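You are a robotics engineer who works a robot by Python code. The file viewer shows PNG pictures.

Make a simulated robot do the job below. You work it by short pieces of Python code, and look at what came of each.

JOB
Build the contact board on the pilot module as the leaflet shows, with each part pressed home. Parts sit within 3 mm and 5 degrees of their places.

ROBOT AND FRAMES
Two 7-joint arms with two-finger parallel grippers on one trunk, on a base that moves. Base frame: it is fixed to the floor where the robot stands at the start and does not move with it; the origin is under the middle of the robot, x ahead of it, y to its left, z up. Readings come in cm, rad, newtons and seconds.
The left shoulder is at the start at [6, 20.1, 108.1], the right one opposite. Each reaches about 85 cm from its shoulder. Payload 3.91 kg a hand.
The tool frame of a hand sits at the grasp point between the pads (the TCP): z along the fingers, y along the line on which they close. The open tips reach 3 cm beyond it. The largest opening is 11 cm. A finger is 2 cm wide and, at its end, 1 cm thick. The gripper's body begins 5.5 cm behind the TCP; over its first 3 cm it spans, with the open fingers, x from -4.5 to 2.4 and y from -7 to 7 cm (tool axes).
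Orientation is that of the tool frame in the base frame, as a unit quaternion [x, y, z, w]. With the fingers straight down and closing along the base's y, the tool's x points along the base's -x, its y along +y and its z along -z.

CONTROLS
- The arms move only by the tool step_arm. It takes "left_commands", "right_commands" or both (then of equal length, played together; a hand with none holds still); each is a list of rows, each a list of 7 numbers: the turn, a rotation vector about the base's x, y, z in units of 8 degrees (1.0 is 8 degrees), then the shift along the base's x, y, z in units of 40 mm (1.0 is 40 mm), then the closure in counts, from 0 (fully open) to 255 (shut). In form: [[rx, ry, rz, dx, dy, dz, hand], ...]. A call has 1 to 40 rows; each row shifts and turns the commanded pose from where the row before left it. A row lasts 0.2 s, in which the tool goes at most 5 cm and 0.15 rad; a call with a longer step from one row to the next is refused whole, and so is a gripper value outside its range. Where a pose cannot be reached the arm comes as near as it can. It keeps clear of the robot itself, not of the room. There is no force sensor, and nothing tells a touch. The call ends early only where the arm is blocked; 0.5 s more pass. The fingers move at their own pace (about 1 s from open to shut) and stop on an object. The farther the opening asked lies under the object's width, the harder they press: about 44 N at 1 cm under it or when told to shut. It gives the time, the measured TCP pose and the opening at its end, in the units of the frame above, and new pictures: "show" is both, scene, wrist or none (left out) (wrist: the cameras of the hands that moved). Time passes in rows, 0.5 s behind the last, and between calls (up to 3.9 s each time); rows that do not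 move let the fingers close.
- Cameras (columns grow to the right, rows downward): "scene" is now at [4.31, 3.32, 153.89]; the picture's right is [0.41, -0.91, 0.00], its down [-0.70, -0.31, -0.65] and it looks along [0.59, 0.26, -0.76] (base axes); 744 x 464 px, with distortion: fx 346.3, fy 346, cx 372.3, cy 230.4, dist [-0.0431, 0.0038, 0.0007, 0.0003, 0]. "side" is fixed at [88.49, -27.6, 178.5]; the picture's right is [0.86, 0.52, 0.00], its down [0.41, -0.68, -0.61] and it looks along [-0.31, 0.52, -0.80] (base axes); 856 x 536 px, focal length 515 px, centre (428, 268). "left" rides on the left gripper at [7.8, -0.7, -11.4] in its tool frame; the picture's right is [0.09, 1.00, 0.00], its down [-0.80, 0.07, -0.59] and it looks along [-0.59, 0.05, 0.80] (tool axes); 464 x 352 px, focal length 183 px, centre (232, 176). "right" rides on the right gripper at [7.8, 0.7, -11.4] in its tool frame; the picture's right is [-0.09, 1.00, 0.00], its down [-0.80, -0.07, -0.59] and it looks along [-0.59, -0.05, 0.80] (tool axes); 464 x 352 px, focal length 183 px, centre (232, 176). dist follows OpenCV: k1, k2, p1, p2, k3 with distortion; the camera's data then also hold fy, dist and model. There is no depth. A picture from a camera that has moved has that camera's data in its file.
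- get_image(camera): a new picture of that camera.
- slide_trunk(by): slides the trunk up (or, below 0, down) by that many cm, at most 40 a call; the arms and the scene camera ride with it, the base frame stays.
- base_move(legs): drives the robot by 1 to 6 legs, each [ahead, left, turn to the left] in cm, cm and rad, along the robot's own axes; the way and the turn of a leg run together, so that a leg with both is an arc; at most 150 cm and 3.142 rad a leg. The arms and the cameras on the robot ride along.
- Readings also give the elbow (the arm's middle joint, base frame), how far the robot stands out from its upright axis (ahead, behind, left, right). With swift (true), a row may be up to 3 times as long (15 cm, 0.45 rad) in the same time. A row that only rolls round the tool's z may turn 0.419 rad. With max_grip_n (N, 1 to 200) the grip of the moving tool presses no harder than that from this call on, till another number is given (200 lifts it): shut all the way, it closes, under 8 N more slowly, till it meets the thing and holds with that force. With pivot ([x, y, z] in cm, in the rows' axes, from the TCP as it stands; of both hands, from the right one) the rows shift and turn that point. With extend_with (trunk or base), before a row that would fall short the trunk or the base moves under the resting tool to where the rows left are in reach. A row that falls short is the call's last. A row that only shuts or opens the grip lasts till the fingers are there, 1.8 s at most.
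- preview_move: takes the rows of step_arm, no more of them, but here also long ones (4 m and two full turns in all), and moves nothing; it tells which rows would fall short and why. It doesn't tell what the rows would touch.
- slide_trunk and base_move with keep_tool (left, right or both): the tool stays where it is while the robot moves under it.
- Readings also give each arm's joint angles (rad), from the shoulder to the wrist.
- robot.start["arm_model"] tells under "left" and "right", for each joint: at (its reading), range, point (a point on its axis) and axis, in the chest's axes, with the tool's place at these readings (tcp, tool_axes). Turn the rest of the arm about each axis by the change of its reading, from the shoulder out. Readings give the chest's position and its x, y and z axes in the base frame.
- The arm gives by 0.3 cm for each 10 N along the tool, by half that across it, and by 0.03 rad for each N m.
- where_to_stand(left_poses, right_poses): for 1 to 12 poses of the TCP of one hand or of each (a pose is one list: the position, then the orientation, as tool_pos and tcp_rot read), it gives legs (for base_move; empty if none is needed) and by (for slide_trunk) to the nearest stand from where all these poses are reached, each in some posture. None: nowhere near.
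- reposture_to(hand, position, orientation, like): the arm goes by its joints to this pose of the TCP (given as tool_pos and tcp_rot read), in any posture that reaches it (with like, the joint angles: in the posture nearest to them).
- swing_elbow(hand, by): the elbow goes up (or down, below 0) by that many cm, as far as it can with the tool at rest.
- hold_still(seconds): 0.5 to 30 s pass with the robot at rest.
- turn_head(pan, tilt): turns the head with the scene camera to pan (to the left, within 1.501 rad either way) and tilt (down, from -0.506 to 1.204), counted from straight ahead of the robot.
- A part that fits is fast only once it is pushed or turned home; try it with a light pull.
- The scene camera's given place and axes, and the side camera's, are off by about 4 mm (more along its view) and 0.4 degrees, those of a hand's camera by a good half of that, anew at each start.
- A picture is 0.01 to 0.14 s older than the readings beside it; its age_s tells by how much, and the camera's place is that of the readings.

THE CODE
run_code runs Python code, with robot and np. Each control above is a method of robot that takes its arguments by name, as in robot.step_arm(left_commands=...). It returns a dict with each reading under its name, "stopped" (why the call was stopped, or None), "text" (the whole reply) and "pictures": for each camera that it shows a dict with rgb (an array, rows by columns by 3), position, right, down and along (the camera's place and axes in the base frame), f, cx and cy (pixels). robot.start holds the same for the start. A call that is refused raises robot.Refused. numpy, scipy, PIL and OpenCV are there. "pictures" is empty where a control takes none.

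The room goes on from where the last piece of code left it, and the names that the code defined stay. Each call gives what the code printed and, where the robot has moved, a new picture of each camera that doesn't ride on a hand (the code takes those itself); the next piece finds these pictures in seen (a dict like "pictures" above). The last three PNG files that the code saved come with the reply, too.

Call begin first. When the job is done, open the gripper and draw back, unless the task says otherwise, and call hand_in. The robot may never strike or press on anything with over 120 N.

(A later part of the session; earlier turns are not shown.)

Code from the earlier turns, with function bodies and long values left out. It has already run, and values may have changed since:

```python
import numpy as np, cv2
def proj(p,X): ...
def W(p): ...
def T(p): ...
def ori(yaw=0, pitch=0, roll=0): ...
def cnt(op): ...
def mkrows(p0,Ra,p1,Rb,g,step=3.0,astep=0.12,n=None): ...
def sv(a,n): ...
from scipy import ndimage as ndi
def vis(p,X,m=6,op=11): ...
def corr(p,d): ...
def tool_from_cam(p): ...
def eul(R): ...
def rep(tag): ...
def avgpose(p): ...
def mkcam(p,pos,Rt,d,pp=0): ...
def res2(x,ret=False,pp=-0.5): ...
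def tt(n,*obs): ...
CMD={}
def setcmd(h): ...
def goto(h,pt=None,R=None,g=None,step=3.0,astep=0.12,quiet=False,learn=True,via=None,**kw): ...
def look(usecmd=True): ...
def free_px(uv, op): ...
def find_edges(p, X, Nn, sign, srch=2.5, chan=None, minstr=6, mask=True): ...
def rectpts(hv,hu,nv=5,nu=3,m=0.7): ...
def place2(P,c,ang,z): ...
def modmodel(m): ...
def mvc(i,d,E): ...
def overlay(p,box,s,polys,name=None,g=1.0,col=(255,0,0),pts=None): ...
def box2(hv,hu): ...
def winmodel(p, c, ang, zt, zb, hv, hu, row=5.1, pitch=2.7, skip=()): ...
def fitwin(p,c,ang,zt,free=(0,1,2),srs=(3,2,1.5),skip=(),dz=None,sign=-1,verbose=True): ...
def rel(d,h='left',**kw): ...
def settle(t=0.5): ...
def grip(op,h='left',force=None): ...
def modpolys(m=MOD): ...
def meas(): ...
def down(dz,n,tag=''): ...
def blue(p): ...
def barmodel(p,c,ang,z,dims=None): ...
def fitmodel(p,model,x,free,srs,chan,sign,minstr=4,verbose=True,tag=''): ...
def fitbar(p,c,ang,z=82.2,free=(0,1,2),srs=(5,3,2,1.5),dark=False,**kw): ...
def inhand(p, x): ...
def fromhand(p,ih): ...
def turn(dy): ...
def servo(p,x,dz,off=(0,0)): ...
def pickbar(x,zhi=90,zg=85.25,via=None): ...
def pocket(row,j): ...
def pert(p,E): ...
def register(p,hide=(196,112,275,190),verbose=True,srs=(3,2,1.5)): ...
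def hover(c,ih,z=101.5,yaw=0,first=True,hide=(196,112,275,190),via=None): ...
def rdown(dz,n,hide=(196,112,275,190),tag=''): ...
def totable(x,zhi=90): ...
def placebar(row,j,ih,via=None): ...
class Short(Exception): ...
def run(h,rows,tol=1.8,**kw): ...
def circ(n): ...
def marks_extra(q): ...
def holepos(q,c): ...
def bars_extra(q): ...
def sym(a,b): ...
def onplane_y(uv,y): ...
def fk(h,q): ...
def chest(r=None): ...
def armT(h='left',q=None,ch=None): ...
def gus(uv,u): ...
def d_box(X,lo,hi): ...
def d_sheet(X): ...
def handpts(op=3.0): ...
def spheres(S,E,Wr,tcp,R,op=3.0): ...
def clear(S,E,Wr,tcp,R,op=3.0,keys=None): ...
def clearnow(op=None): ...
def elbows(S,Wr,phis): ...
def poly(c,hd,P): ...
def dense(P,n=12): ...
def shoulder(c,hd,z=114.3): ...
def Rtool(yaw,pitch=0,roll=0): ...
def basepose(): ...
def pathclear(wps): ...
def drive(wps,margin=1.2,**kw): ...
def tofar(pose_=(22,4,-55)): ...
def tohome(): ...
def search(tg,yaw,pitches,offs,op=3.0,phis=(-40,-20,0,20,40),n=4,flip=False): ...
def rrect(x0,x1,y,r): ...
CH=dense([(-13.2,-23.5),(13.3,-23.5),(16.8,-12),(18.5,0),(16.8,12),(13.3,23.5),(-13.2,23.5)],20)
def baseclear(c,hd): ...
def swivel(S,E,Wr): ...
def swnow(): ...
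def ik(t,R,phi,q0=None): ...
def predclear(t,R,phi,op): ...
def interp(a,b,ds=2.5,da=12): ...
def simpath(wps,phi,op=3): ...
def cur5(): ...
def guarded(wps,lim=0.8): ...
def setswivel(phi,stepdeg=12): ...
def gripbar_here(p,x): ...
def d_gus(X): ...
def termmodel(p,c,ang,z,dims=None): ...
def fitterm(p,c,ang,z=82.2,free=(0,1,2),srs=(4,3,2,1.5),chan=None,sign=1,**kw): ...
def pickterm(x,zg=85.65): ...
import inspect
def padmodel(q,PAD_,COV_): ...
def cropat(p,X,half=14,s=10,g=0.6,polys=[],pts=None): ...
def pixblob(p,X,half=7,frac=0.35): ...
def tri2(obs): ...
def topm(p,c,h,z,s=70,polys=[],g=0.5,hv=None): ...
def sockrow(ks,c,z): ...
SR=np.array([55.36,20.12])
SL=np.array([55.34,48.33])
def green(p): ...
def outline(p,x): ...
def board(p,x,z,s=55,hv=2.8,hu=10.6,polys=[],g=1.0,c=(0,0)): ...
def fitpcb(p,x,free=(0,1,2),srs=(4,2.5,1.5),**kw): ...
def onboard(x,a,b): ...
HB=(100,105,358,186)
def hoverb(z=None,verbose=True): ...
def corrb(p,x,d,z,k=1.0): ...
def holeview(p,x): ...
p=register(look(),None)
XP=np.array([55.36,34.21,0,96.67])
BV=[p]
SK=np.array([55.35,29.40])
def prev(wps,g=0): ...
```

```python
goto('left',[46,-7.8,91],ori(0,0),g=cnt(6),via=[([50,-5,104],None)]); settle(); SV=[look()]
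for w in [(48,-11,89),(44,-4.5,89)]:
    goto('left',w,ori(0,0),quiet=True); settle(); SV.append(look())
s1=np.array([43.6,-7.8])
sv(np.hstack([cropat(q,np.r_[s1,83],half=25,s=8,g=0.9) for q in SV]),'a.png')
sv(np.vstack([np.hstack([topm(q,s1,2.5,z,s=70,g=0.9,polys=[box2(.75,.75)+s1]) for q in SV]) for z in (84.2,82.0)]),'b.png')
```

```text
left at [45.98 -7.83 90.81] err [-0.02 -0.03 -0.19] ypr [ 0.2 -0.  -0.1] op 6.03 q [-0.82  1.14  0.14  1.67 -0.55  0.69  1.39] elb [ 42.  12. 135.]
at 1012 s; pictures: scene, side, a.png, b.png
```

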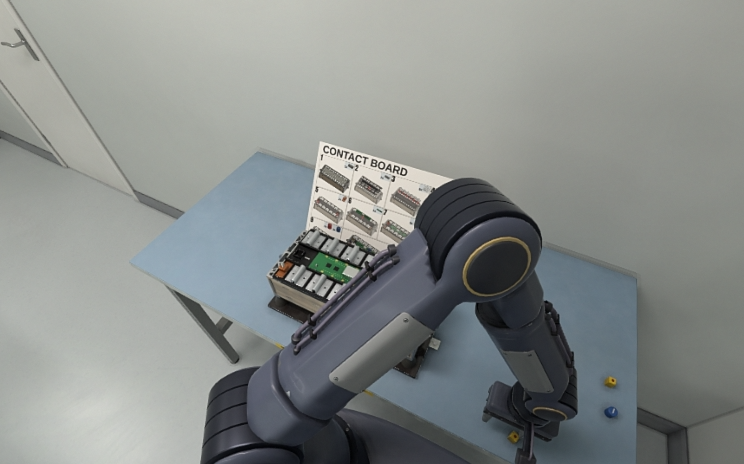

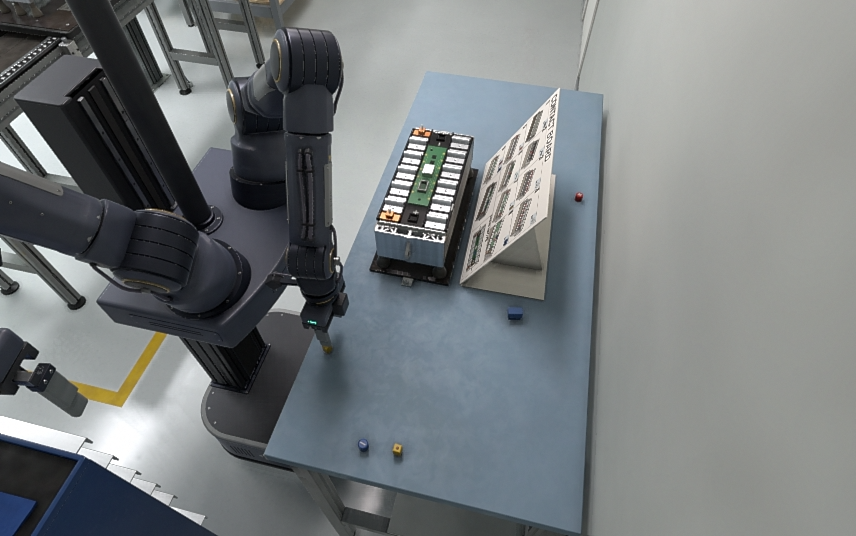

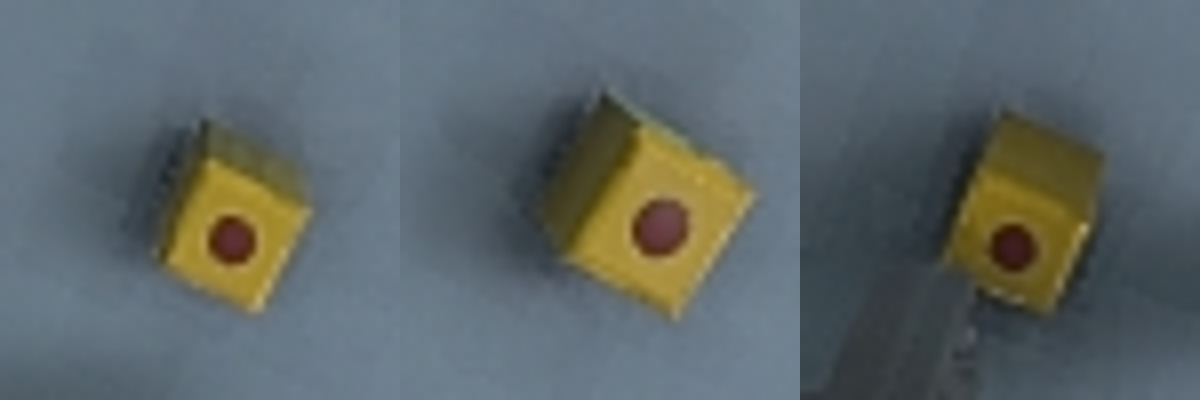

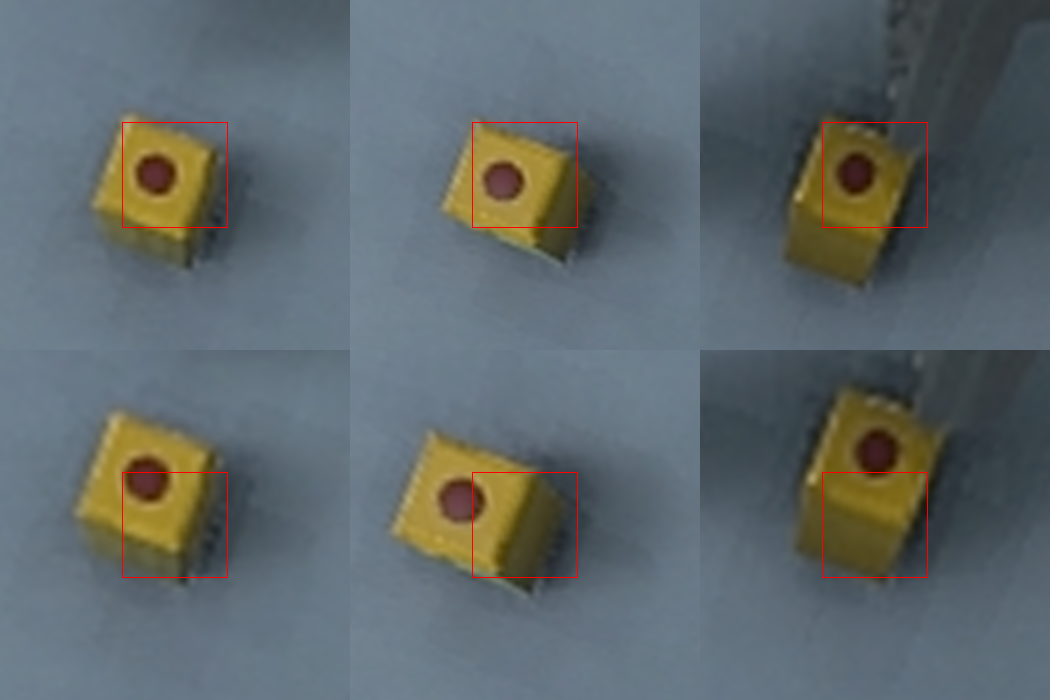

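```python
def rb(p):
    a=p['rgb'].astype(float); return a[...,0]-a[...,2]
def boxsil(p,x,n=5):
    # x: v,u,ang,z0,hv,hu,h ; horizontal silhouette edges (top edges away from the camera, bottom edges toward it)
    P,N=rectpts(x[4],x[5],nv=n,nu=n,m=0.7)
    X=place2(P,x[:2],x[2],x[3]); Nw=place2(N,[0,0],x[2],0)
    dc=T(p['position'])-X; X[:,2]+=x[6]*((dc*Nw).sum(1)<0)
    return X,Nw,np.ones(len(P),bool)
def boxtop(p,x,n=5):
    P,N=rectpts(x[4],x[5],nv=n,nu=n,m=0.7)
    return place2(P,x[:2],x[2],x[3]+x[6]),place2(N,[0,0],x[2],0),np.ones(len(P),bool)
def wire(x):
    B=box2(x[4],x[5]); a=place2(B,x[:2],x[2],x[3]); b=place2(B,x[:2],x[2],x[3]+x[6])
    return [a,b]+[np.array([a[i],b[i]]) for i in range(4)]
def dot(p,X,half=6):
    uv=proj(p,W(np.array([X],float)))[0]
    for it in range(3):
        x0,y0=int(round(uv[0]))-half,int(round(uv[1]))-half
        g=p['rgb'][y0:y0+2*half+1,x0:x0+2*half+1,1].astype(float)
        yy,xx=np.mgrid[:2*half+1,:2*half+1]; rr=np.hypot(xx+x0-uv[0],yy+y0-uv[1])
        hi=np.median(g[(rr>4)&(rr<5.5)]); lo=np.percentile(g[rr<3],30)
        m=np.clip((hi-g-0.25*(hi-lo))/(0.5*(hi-lo)),0,1)*(rr<4.8)
        y,x=ndi.center_of_mass(m); uv=np.array([x0+x,y0+y])
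    return uv
def onzT(p,uv,z):
    d=p['along']+(uv[0]-p['cx'])/p['f']*p['right']+(uv[1]-p['cy'])/p['f']*p['down']; return T(p['position']+d*(z-p['position'][2])/d[2])
Y,res=tri2([(q,dot(q,[43.58,-7.52,84.2])) for q in SV]); print(Y,res.round(2))
out=[]
for q in SV:
    x=fitmodel(q,lambda x:boxsil(q,x),[43.58,-7.52,np.radians(-22),82,0.7,0.7,2.0],(0,1,2,4,5),(3,2,1.5),rb(q),-1)
    print(onzT(q,dot(q,[43.58,-7.52,84.2]),84.05).round(2))
    out.append(cropat(q,np.r_[x[:2],83],half=25,s=8,g=0.9,polys=wire(x),pts=q['lastpts']))
sv(np.hstack(out),'a.png')
```

```text
[43.516 -7.532 84.382] [[ 0.15 -0.3 ]
 [ 0.02  0.6 ]
 [-0.24 -0.19]]
 fit [43.66 -7.41] ang -20.25 z 82.00 [0.699 0.589 2.   ] n 19 rms 0.04
[43.64 -7.52 84.05]
 fit [43.54 -7.47] ang -21.26 z 82.00 [0.675 0.708 2.   ] n 20 rms 0.10
[43.54 -7.46 84.05]
 fit [43.65 -7.53] ang -20.86 z 82.00 [0.685 0.716 2.   ] n 15 rms 0.05
[43.69 -7.56 84.05]
at 1012 s; pictures: a.png
```

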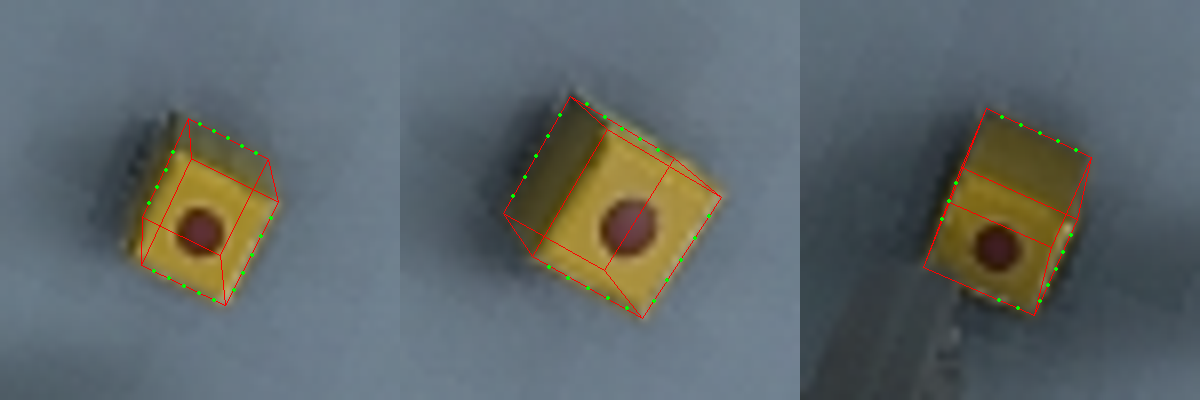

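```python
def fitsens(p,x,free=(0,1,2),srs=(3,2,1.5),**kw):
    return fitmodel(p,lambda y:boxsil(p,y,7),np.r_[x[:4],0.7,0.7,2.03],free,srs,rb(p),-1,**kw)
def senspos(p,x,ztop=84.1):
    return onzT(p,dot(p,[x[0],x[1],ztop]),ztop)
def dothand(p,h):
    # dot in the tool frame, with its depth h under the TCP
    pos,R=p['tool']; X=T(pos+R.apply([0,0,h])); Y=onzT(p,dot(p,X),X[2]); return inhand(p,np.r_[Y[:2],0,Y[2]])[:3]
def picksens(x,zg=85.85):
    goto('left',[x[0],x[1],88.6],ori(np.degrees(x[2]),0),g=cnt(3.2),step=1.5); settle()
    p=look(); x=fitsens(p,x,tag='hi'); y=senspos(p,x); print(y); x[:2]=y[:2]
    servo(p,x,87.3-T(p['tool'][0])[2])
    p=look(); x=fitsens(p,x,tag='lo'); y=senspos(p,x); print(y); x[:2]=y[:2]
    servo(p,x,zg-T(p['tool'][0])[2])
    p0=look(); x=fitsens(p0,x,tag='pre'); y=senspos(p0,x); print(inhand(p0,x),inhand(p0,np.r_[y[:2],x[2],82]))
    r=grip(0,force=30); assert 1.1<r['left_opening']<1.6
    p1=look(); y=senspos(p1,x); ih=inhand(p1,np.r_[y[:2],x[2],82]); print('held',ih)
    rel([0,0,3],step=0.8,quiet=True); settle()
    p2=look(); print('lifted',dothand(p2,ih[2]-2.1))
    sv(np.hstack([overlay(q,(205,115,265,185),6,[],None) for q in (p0,p1,p2)]),'a.png')
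    return ih,p2
ih,ph=picksens(np.array([43.62,-7.51,np.radians(-21),82]))
```

```text
left at [43.55 -7.46 88.47] err [-0.07  0.05 -0.13] ypr [-21.1  -0.    0.1] op 3.19 q [-0.8   1.19  0.19  1.72 -0.68  0.65  1.17] elb [ 43.  11. 134.]
hi fit [43.57 -7.56] ang -20.74 z 82.00 [0.7  0.7  2.03] n 28 rms 0.17
[43.587 -7.555 84.1  ]
lo fit [43.63 -7.65] ang -21.62 z 82.00 [0.7  0.7  2.03] n 28 rms 0.16
[43.666 -7.648 84.1  ]
pre fit [43.64 -7.64] ang -21.98 z 82.00 [0.7  0.7  2.03] n 28 rms 0.13
[ 0.054 -0.058  3.881 -0.52 ] [ 0.093 -0.039  3.881 -0.52 ]
opening 1.29
held [ 0.106  0.045  3.893 -0.568]
lifted [0.113 0.045 1.793]
at 1021 s; pictures: scene, side, a.png
```

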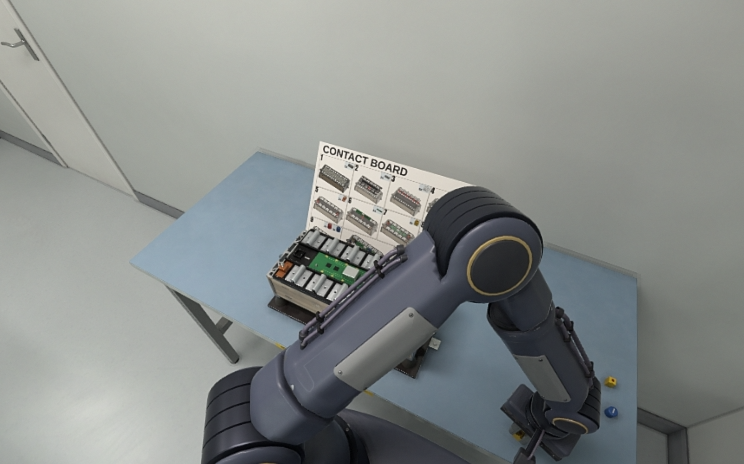

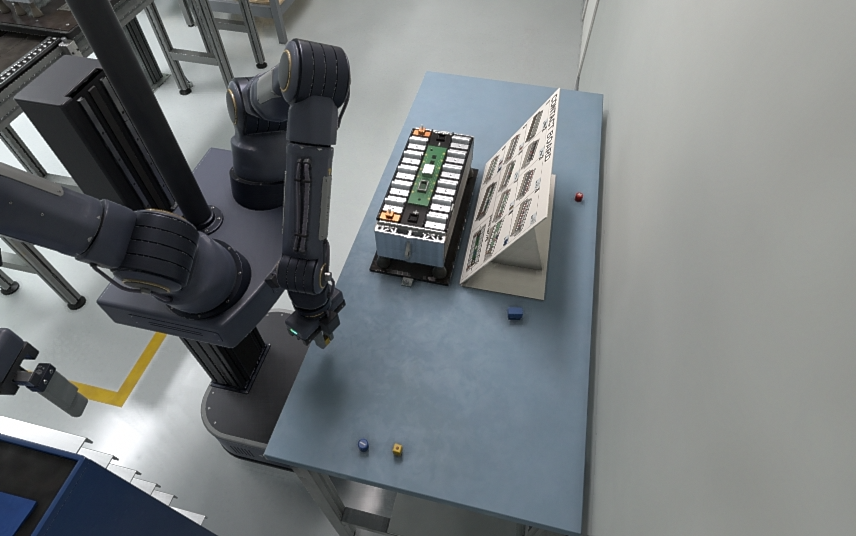

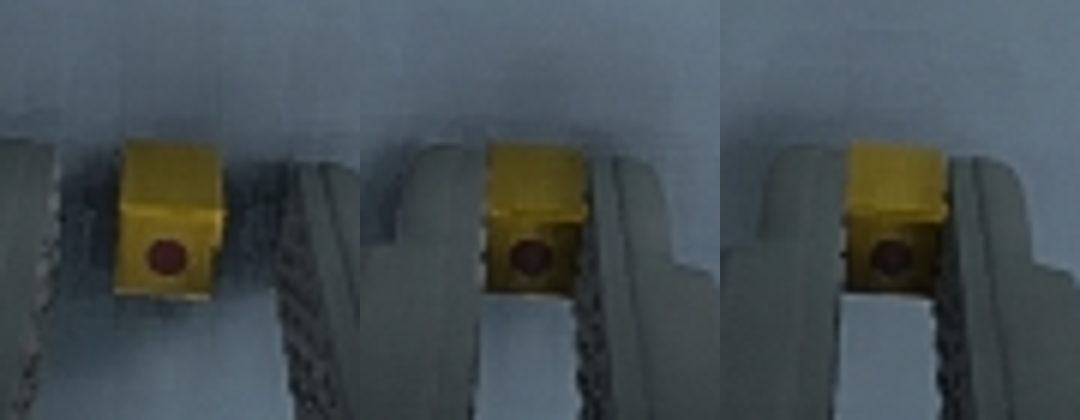

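```python
ih=np.array([0.05,0.015,3.89,0]); HS=(215,125,252,185)
def sockpolys(c,z=96.65): return [place2(box2(1.08,1.08),c,0,z),place2(box2(.78,.78),c,0,z)]
def align(c,ih,z,hide,yaw=0,tol=0.03,n=3):
    for i in range(n):
        p,d,e=hover(c,ih,first=False,hide=hide); dz=z-T(p['tool'][0])[2]
        if np.abs(d).max()<tol and abs(dz)<0.12 and abs(e[0]-yaw)<0.4: break
        k=1.0 if i==0 else 0.7
        goto('left',T(CMD['left'][0])+[d[0]*k,d[1]*k,dz*k],turn((yaw-e[0])*k),step=0.6,quiet=True,learn=False); settle()
    else: p,d,e=hover(c,ih,first=False,hide=hide)
    return p,d,e
c=SL.copy()
p,d,e=hover(c,ih,z=102.5,hide=HS,via=[([46,-7,104.5],ori(0,0)),([52,22,104.5],None),([55.3,48.3,104.5],None)])
A=[overlay(p,(190,105,280,185),6,sockpolys(c),None,g=0.6)]
p,d,e=align(c,ih,100.85,HS)
xh=fromhand(p,ih)
A.append(overlay(p,(190,105,280,185),6,sockpolys(c)+wire(np.r_[xh,0.7,0.7,2.05]),None,g=0.6))
sv(np.hstack(A),'a.png')
```

```text
left at [ 55.27  48.14 102.57] err [-0.02 -0.18  0.07] ypr [-0.3  0.1 -0.1] op 1.29 q [ 0.41  0.34 -0.02  1.8  -0.4   0.89 -0.21] elb [ 31.  44. 143.]
register [-0.12  0.06 -0.04] [ 0.05 -0.03 -0.02] n 103 rms 0.32 sd [0.02 0.01 0.03] tool [ 55.16  48.27 102.47]
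hover corr [0.13 0.06] [-0.32  0.08 -0.12]
register [-0.12  0.06 -0.04] [ 0.05 -0.03 -0.02] n 103 rms 0.32 sd [0.02 0.01 0.03] tool [ 55.16  48.27 102.47]
hover corr [0.13 0.06] [-0.32  0.08 -0.12]
register [-0.07  0.06 -0.08] [ 0.06 -0.04 -0.02] n 91 rms 0.34 sd [0.02 0.01 0.03] tool [ 55.39  48.42 100.79]
hover corr [-0.09 -0.11] [ 0.23 -0.01 -0.02]
register [-0.1   0.02 -0.1 ] [ 0.06 -0.04 -0.02] n 88 rms 0.34 sd [0.02 0.01 0.03] tool [ 55.31  48.31 100.78]
hover corr [-0.02  0.01] [ 0.22 -0.01 -0.07]
at 1030 s; pictures: scene, side, a.png
```

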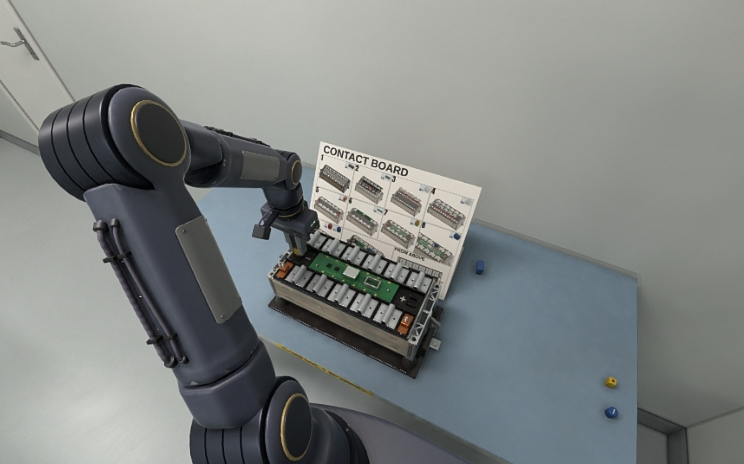

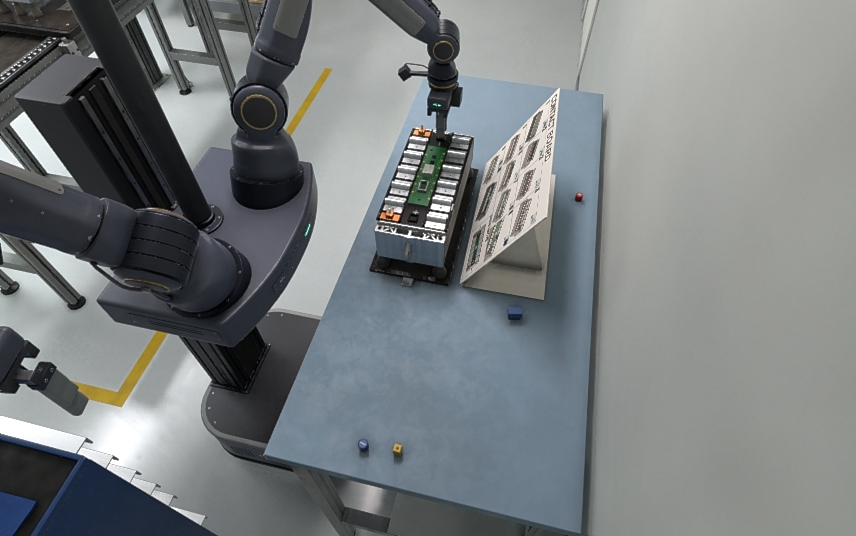

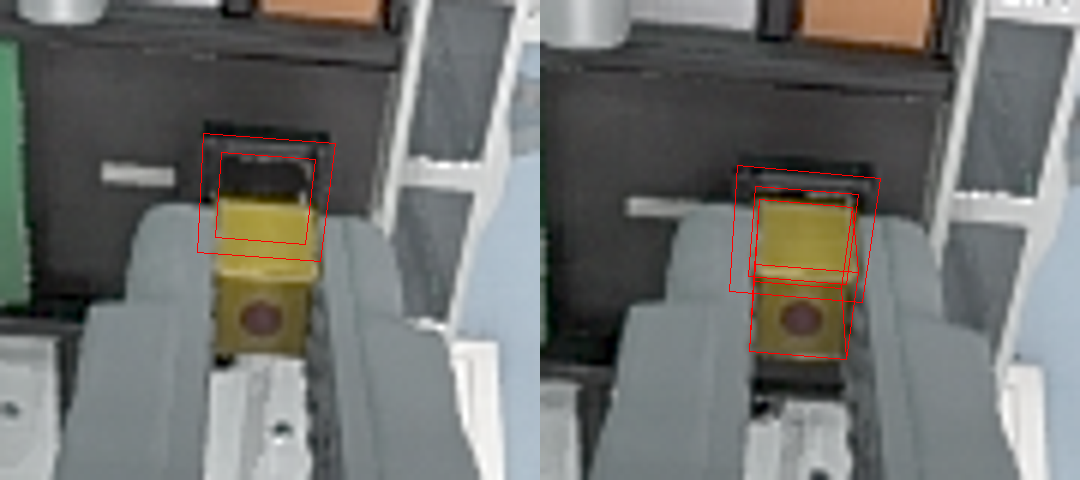

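```python
zs=96.03+ih[2]; print(zs)
o=rdown(0.2,6,hide=HS)
sv(np.hstack([overlay(q,(205,115,265,185),6,sockpolys(c),None,g=0.6) for q in (o[1],o[3],o[-1])]),'a.png')
```

```text
99.92
 cmd z 100.73 tool [ 55.3   48.25 100.68] dz -0.05 ypr [ 0.2   0.08 -0.06] op 1.29 n 86 rms 0.31
 cmd z 100.53 tool [ 55.33  48.3  100.38] dz -0.15 ypr [ 0.2   0.04 -0.16] op 1.29 n 91 rms 0.28
 cmd z 100.33 tool [ 55.32  48.28 100.19] dz -0.13 ypr [ 0.18  0.05 -0.02] op 1.29 n 89 rms 0.30
 cmd z 100.13 tool [ 55.38  48.27 100.  ] dz -0.13 ypr [ 0.17  0.07 -0.08] op 1.29 n 91 rms 0.26
 cmd z 99.93 tool [55.31 48.33 99.85] dz -0.08 ypr [ 0.22  0.18 -0.08] op 1.29 n 92 rms 0.31
 cmd z 99.73 tool [55.33 48.32 99.78] dz 0.05 ypr [ 0.19  0.14 -0.06] op 1.29 n 90 rms 0.31
at 1034 s; pictures: scene, side, a.png
```

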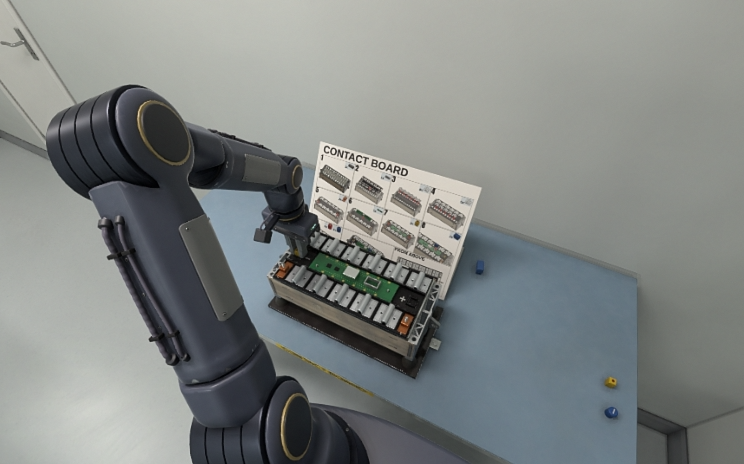

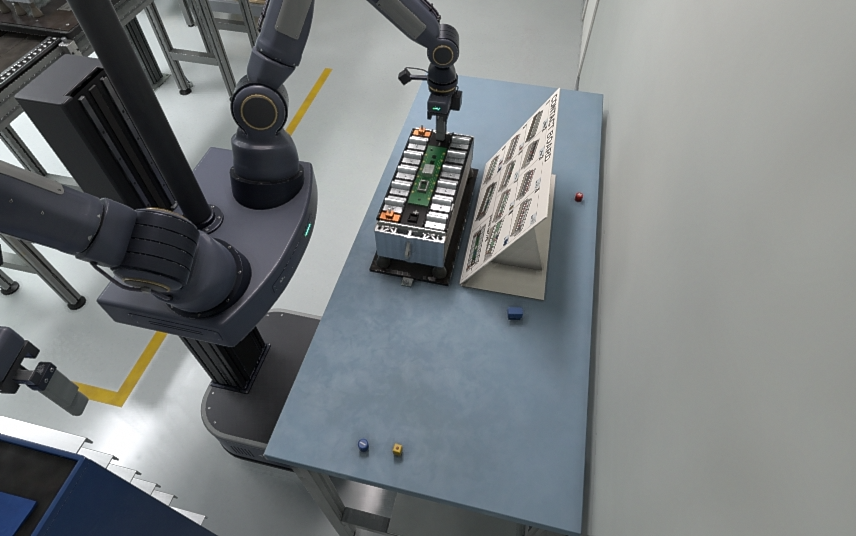

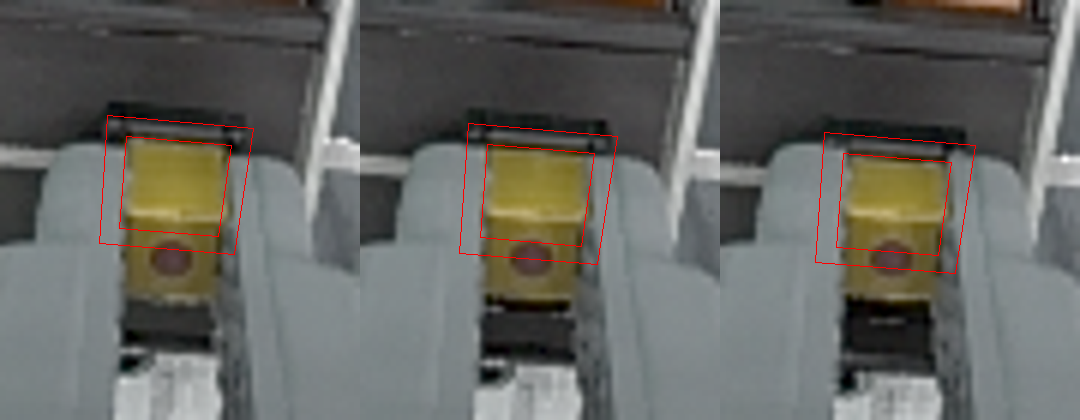

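```python
o2=rdown(0.3,3,hide=HS)
print([dothand(q,1.79).round(2) for q in (o[0],o[-1],o2[-1])])
zt=T(o2[-1]['tool'][0])[2]; zc=T(CMD['left'][0])[2]
o3=rdown(-(zt+0.12-zc),1,hide=HS)+rdown(-0.13,1,hide=HS)
sv(np.hstack([overlay(q,(205,115,265,185),6,sockpolys(c),None,g=0.6) for q in (o2[0],o2[-1],o3[-1])]),'a.png')
```

```text
cmd z 99.43 tool [55.38 48.27 99.78] dz 0.35 ypr [ 0.19  0.15 -0.11] op 1.29 n 89 rms 0.26
 cmd z 99.13 tool [55.38 48.27 99.78] dz 0.65 ypr [ 0.17  0.21 -0.05] op 1.29 n 90 rms 0.24
 cmd z 98.83 tool [55.37 48.26 99.78] dz 0.95 ypr [ 0.18  0.25 -0.01] op 1.29 n 90 rms 0.26
[array([0.12, 0.01, 1.79]), array([0.12, 0.02, 1.79]), array([0.11, 0.01, 1.79])]
 cmd z 99.90 tool [55.38 48.27 99.78] dz -0.13 ypr [ 0.18  0.12 -0.13] op 1.29 n 90 rms 0.28
 cmd z 100.03 tool [55.38 48.27 99.78] dz -0.25 ypr [ 0.21  0.12 -0.13] op 1.29 n 90 rms 0.27
at 1037 s; pictures: scene, side, a.png
```

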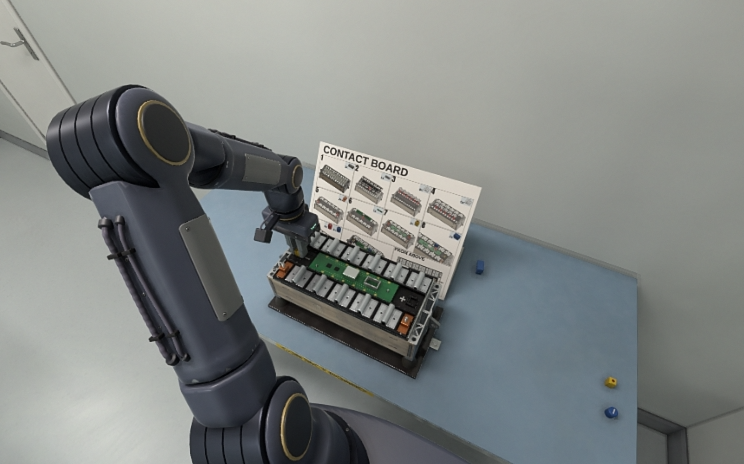

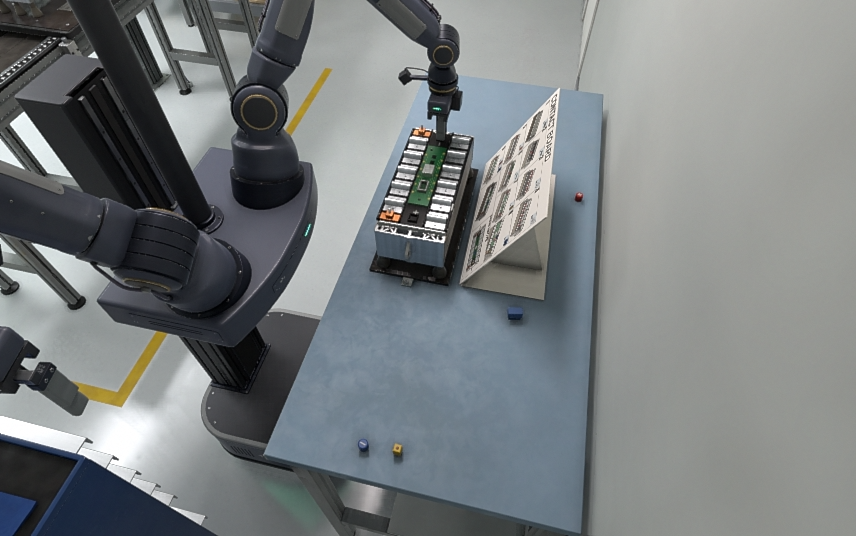

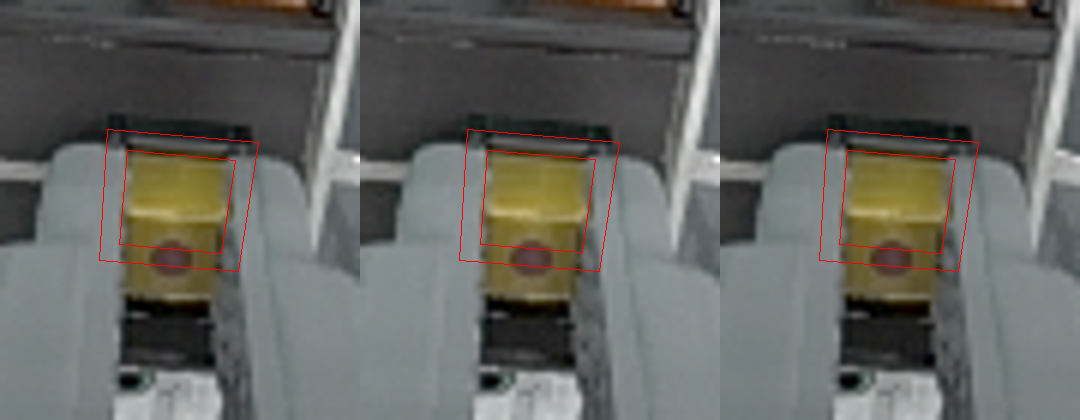

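```python
rdown(0.9,1,hide=HS)
rel([0,0,0.75],learn=False,quiet=True,step=0.4)
grip(2.4)
rel([0,0,2.8],step=0.8,learn=False,quiet=True); grip(6)
p=register(look(),None); x=fitsens(p,[c[0],c[1],0,96.0]); pS1=p
A=overlay(p,(180,95,290,185),6,sockpolys(c)+wire(np.r_[c,0,96.0,0.7,0.7,2.05]),'a.png',g=0.6)
tofar((22,4,-55))
goto('left',[64,-24,92],ori(-45,0),g=cnt(6)); settle(); SV=[look()]
s2=np.array([63.3,-24.8])
sv(np.hstack([topm(SV[0],s2,2.5,84.1,s=70,g=0.9,polys=[box2(.75,.75)+s2]),topm(SV[0],[56.9,-25.3],2.5,84.1,s=70,g=0.9)]),'b.png')
```

```text
cmd z 99.13 tool [55.37 48.27 99.78] dz 0.65 ypr [ 0.22  0.22 -0.04] op 1.29 n 90 rms 0.29
opening 2.39
opening 6.0
register [-0.1   0.02 -0.07] [ 0.11 -0.05 -0.05] n 135 rms 0.31 sd [0.02 0.02 0.03] tool [ 55.22  48.25 102.57]
 fit [55.51 48.27] ang 0.22 z 96.00 [0.7  0.7  2.03] n 28 rms 0.42
path clearance {'module': 4.4, 'legs': 9.4, 'stretch': 12.0, 'col': 12.8, 'cab': 10.2}
base [21.9  4.4] -55.0 {'module': 4.2, 'legs': 9.8, 'stretch': 12.1, 'col': 12.9, 'cab': 10.6} trunk 114.27
left at [ 64.01 -24.1   91.84] err [ 0.01 -0.1  -0.16] ypr [-45.1  -0.3   0.2] op 6.0 q [-0.03  0.8  -0.    1.76 -0.57  0.68  0.67] elb [ 62.  -5. 137.]
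at 1052 s; pictures: scene, side, a.png, b.png
```

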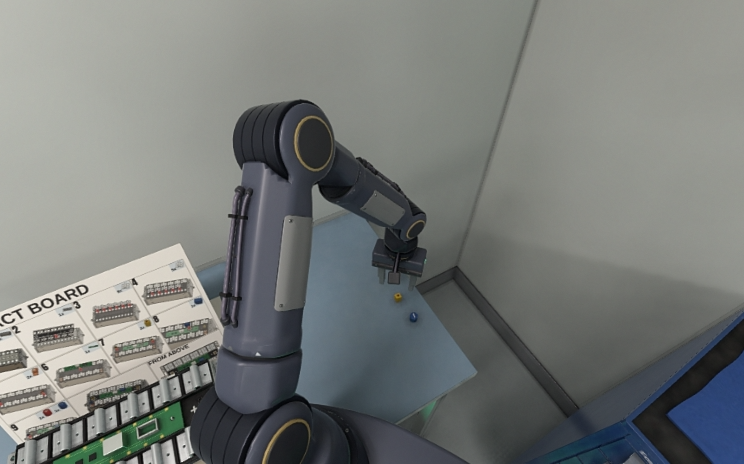

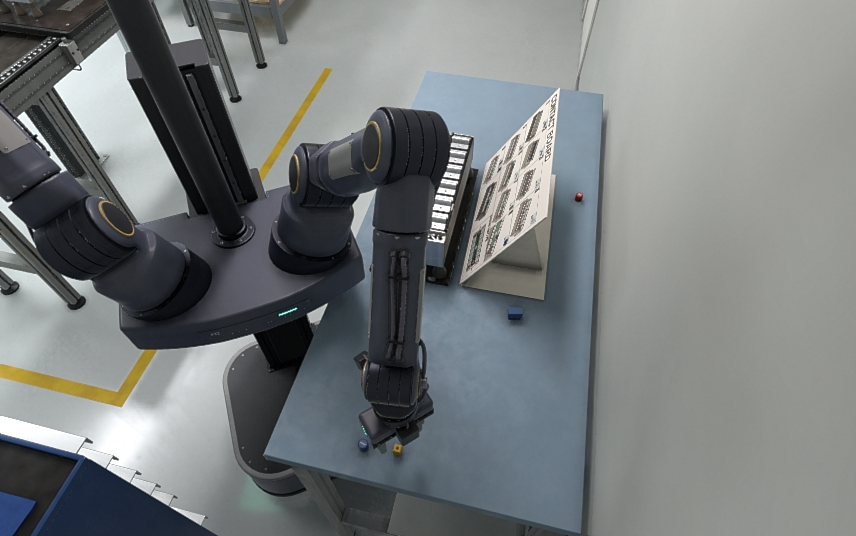

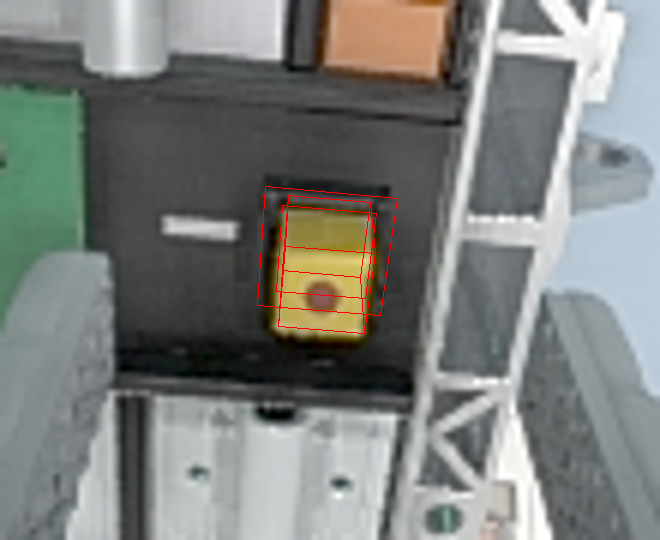

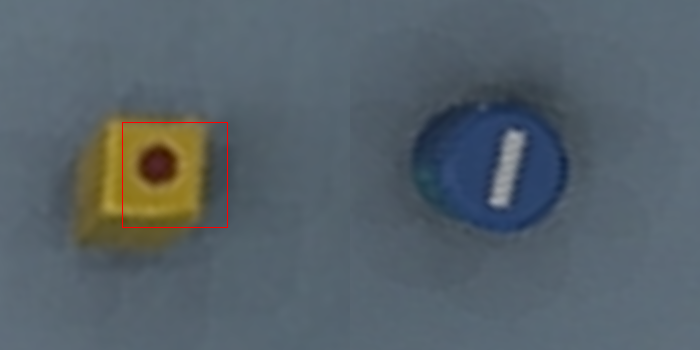

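```python
x=fitsens(SV[0],np.array([63.45,-24.55,np.radians(-5),82]))
ih,ph2=picksens(x)
print(dot(ph,T(ph['tool'][0]+ph['tool'][1].apply([0,0,1.8]))),dot(ph2,T(ph2['tool'][0]+ph2['tool'][1].apply([0,0,1.8]))))
```

```text
fit [ 63.42 -24.53] ang -3.67 z 82.00 [0.7  0.7  2.03] n 28 rms 0.16
left at [ 63.36 -24.61  88.72] err [-0.06 -0.07  0.12] ypr [-3.6  0.2  0.3] op 3.22 q [-0.17  0.89 -0.2   1.75 -0.37  0.56  1.26] elb [ 59.  -9. 136.]
hi fit [ 63.47 -24.65] ang -4.25 z 82.00 [0.7  0.7  2.03] n 28 rms 0.15
[ 63.499 -24.658  84.1  ]
lo fit [ 63.5  -24.61] ang -3.52 z 82.00 [0.7  0.7  2.03] n 28 rms 0.16
[ 63.534 -24.593  84.1  ]
pre fit [ 63.42 -24.62] ang -4.05 z 82.00 [0.7  0.7  2.03] n 28 rms 0.18
[-0.102  0.036  3.805 -0.028] [-0.059  0.042  3.806 -0.028]
opening 1.27
held [-0.045  0.016  3.81  -0.594]
lifted [-0.05   0.009  1.71 ]
[233.573 157.694] [233.33  156.488]
at 1062 s; pictures: scene, side, a.png
```

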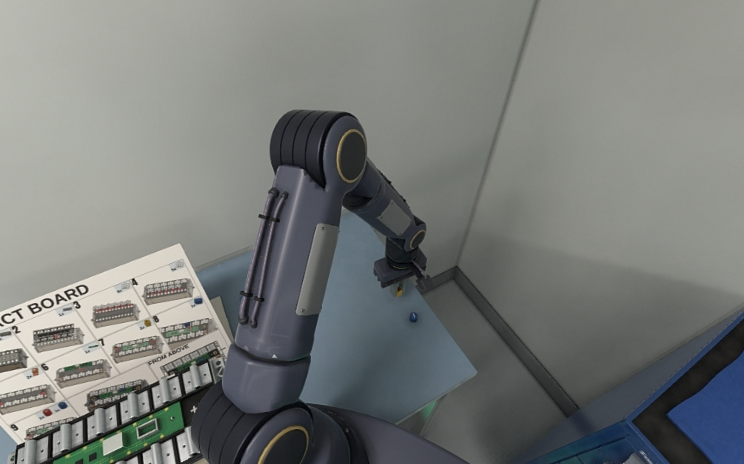

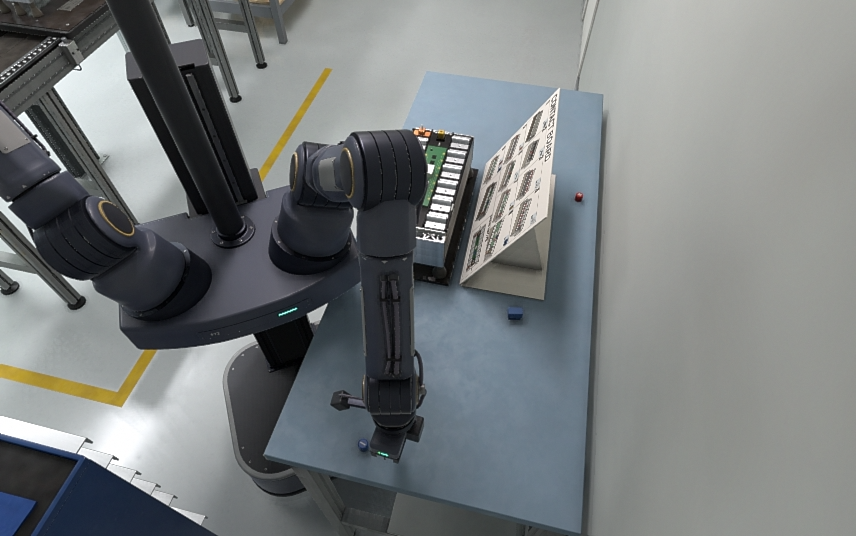

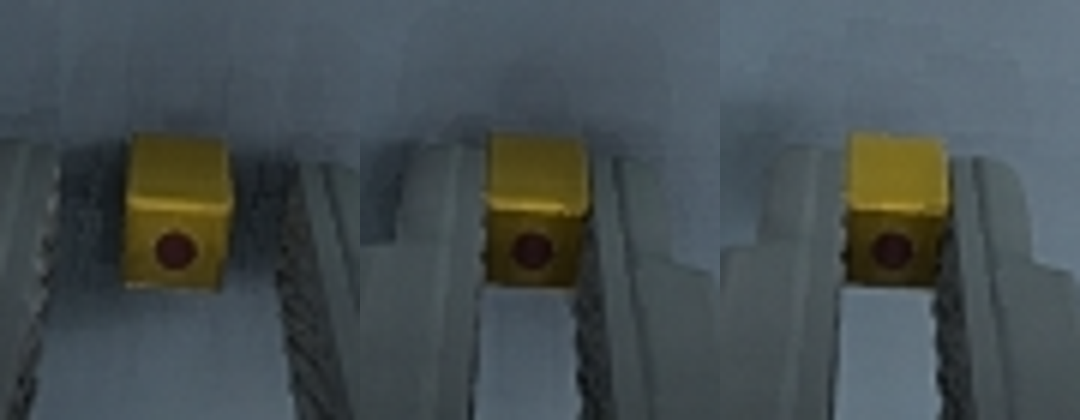

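```python
ih=np.array([-0.13,0.01,3.78,0])
t=T(CMD['left'][0]); goto('left',[t[0],t[1],102],ori(-25,0),quiet=True)
tohome()
c=SR.copy()
p,d,e=hover(c,ih,z=102.5,hide=HS,via=[([55.4,20.1,105],ori(0,0))])
A=[overlay(p,(190,105,280,185),6,sockpolys(c),None,g=0.6)]
p,d,e=align(c,ih,100.75,HS)
xh=fromhand(p,ih)
A.append(overlay(p,(190,105,280,185),6,sockpolys(c)+wire(np.r_[xh,0.7,0.7,2.05]),None,g=0.6))
sv(np.hstack(A),'a.png')
```

```text
path clearance {'module': 4.2, 'legs': 9.8, 'stretch': 12.1, 'col': 12.9, 'cab': 10.6}
base [15.1  8.2] -0.1 {'module': 14.8, 'legs': 11.3, 'stretch': 24.5, 'col': 32.0, 'cab': 21.7} trunk 114.35
left at [ 55.53  20.06 102.5 ] err [ 0.04 -0.05  0.  ] ypr [-0.   0.1 -0. ] op 1.27 q [-0.24  0.5   0.07  1.97 -0.5   0.85  0.68] elb [ 37.  35. 143.]
register [-0.05 -0.08 -0.14] [-0.03 -0.03  0.01] n 84 rms 0.17 sd [0.01 0.02 0.04] tool [ 55.46  19.96 102.32]
hover corr [0.02 0.15] [-0.08  0.18  0.01]
register [-0.05 -0.08 -0.14] [-0.03 -0.04  0.02] n 84 rms 0.18 sd [0.01 0.02 0.04] tool [ 55.46  19.96 102.32]
hover corr [0.02 0.15] [-0.08  0.18  0.01]
register [-0.03 -0.08 -0.1 ] [-0.02 -0.03 -0.05] n 75 rms 0.23 sd [0.01 0.02 0.03] tool [ 55.49  20.13 100.83]
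hover corr [-0.01 -0.02] [-0.03  0.18  0.  ]
at 1073 s; pictures: scene, side, a.png
```

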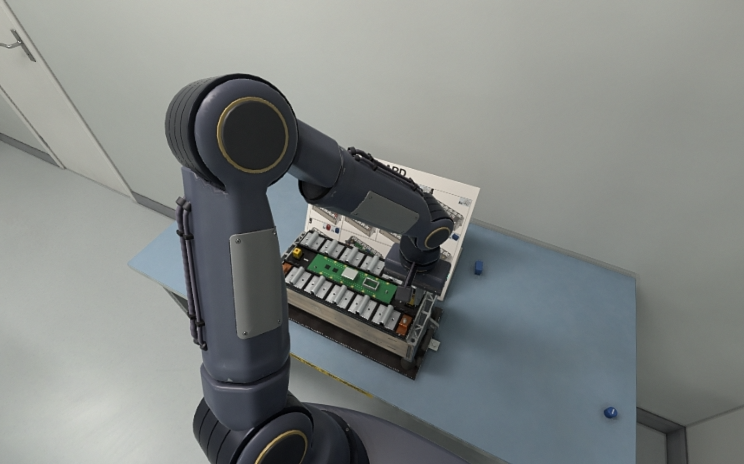

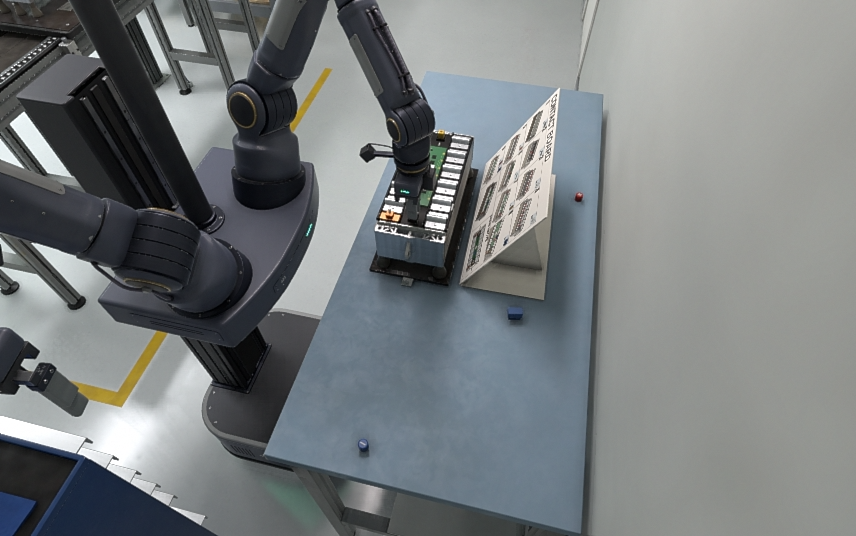

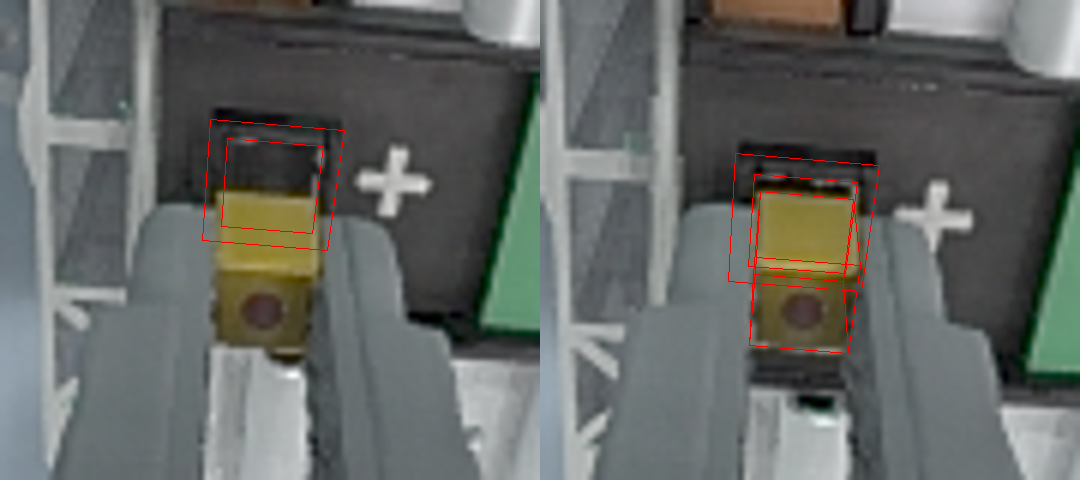

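```python
zs=96.0+ih[2]; print(zs)
o=rdown(0.2,6,hide=HS)
if T(o[-1]['tool'][0])[2]<zs+0.12:
    o+=rdown(0.3,3,hide=HS)
    print([dothand(q,1.7).round(2) for q in (o[0],o[5],o[-1])])
    zt=T(o[-1]['tool'][0])[2]; zc=T(CMD['left'][0])[2]
    o+=rdown(-(zt+0.1-zc),1,hide=HS)+rdown(-0.13,1,hide=HS)
sv(np.hstack([overlay(q,(205,115,265,185),6,sockpolys(c),None,g=0.6) for q in (o[1],o[3],o[-1])]),'a.png')
```

```text
99.78
 cmd z 100.73 tool [ 55.43  20.17 100.63] dz -0.11 ypr [-0.11  0.25  0.09] op 1.27 n 70 rms 0.16
 cmd z 100.53 tool [ 55.39  20.19 100.46] dz -0.07 ypr [-0.09  0.19 -0.1 ] op 1.27 n 70 rms 0.23
 cmd z 100.33 tool [ 55.39  20.24 100.44] dz 0.11 ypr [-0.05  0.22 -0.08] op 1.27 n 70 rms 0.27
 cmd z 100.13 tool [ 55.42  20.23 100.34] dz 0.20 ypr [-0.02  0.37  0.  ] op 1.27 n 70 rms 0.23
 cmd z 99.93 tool [55.44 20.21 99.95] dz 0.02 ypr [-0.12  0.41 -0.09] op 1.27 n 68 rms 0.19
 cmd z 99.73 tool [55.46 20.22 99.84] dz 0.10 ypr [-0.    0.38 -0.05] op 1.27 n 63 rms 0.24
 cmd z 99.43 tool [55.52 20.16 99.76] dz 0.33 ypr [-0.04  0.4  -0.07] op 1.27 n 58 rms 0.19
 cmd z 99.13 tool [55.52 20.15 99.77] dz 0.63 ypr [-0.11  0.4  -0.1 ] op 1.27 n 59 rms 0.18
 cmd z 98.83 tool [55.52 20.15 99.77] dz 0.93 ypr [-0.11  0.41 -0.09] op 1.27 n 59 rms 0.20
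[array([-0.06,  0.02,  1.7 ]), array([-0.06,  0.01,  1.7 ]), array([-0.06,  0.02,  1.7 ])]
 cmd z 99.87 tool [55.51 20.15 99.76] dz -0.11 ypr [-0.15  0.26 -0.06] op 1.27 n 59 rms 0.20
 cmd z 100.00 tool [55.44 20.23 99.8 ] dz -0.19 ypr [-0.06  0.42 -0.24] op 1.27 n 65 rms 0.17
at 1080 s; pictures: scene, side, a.png
```

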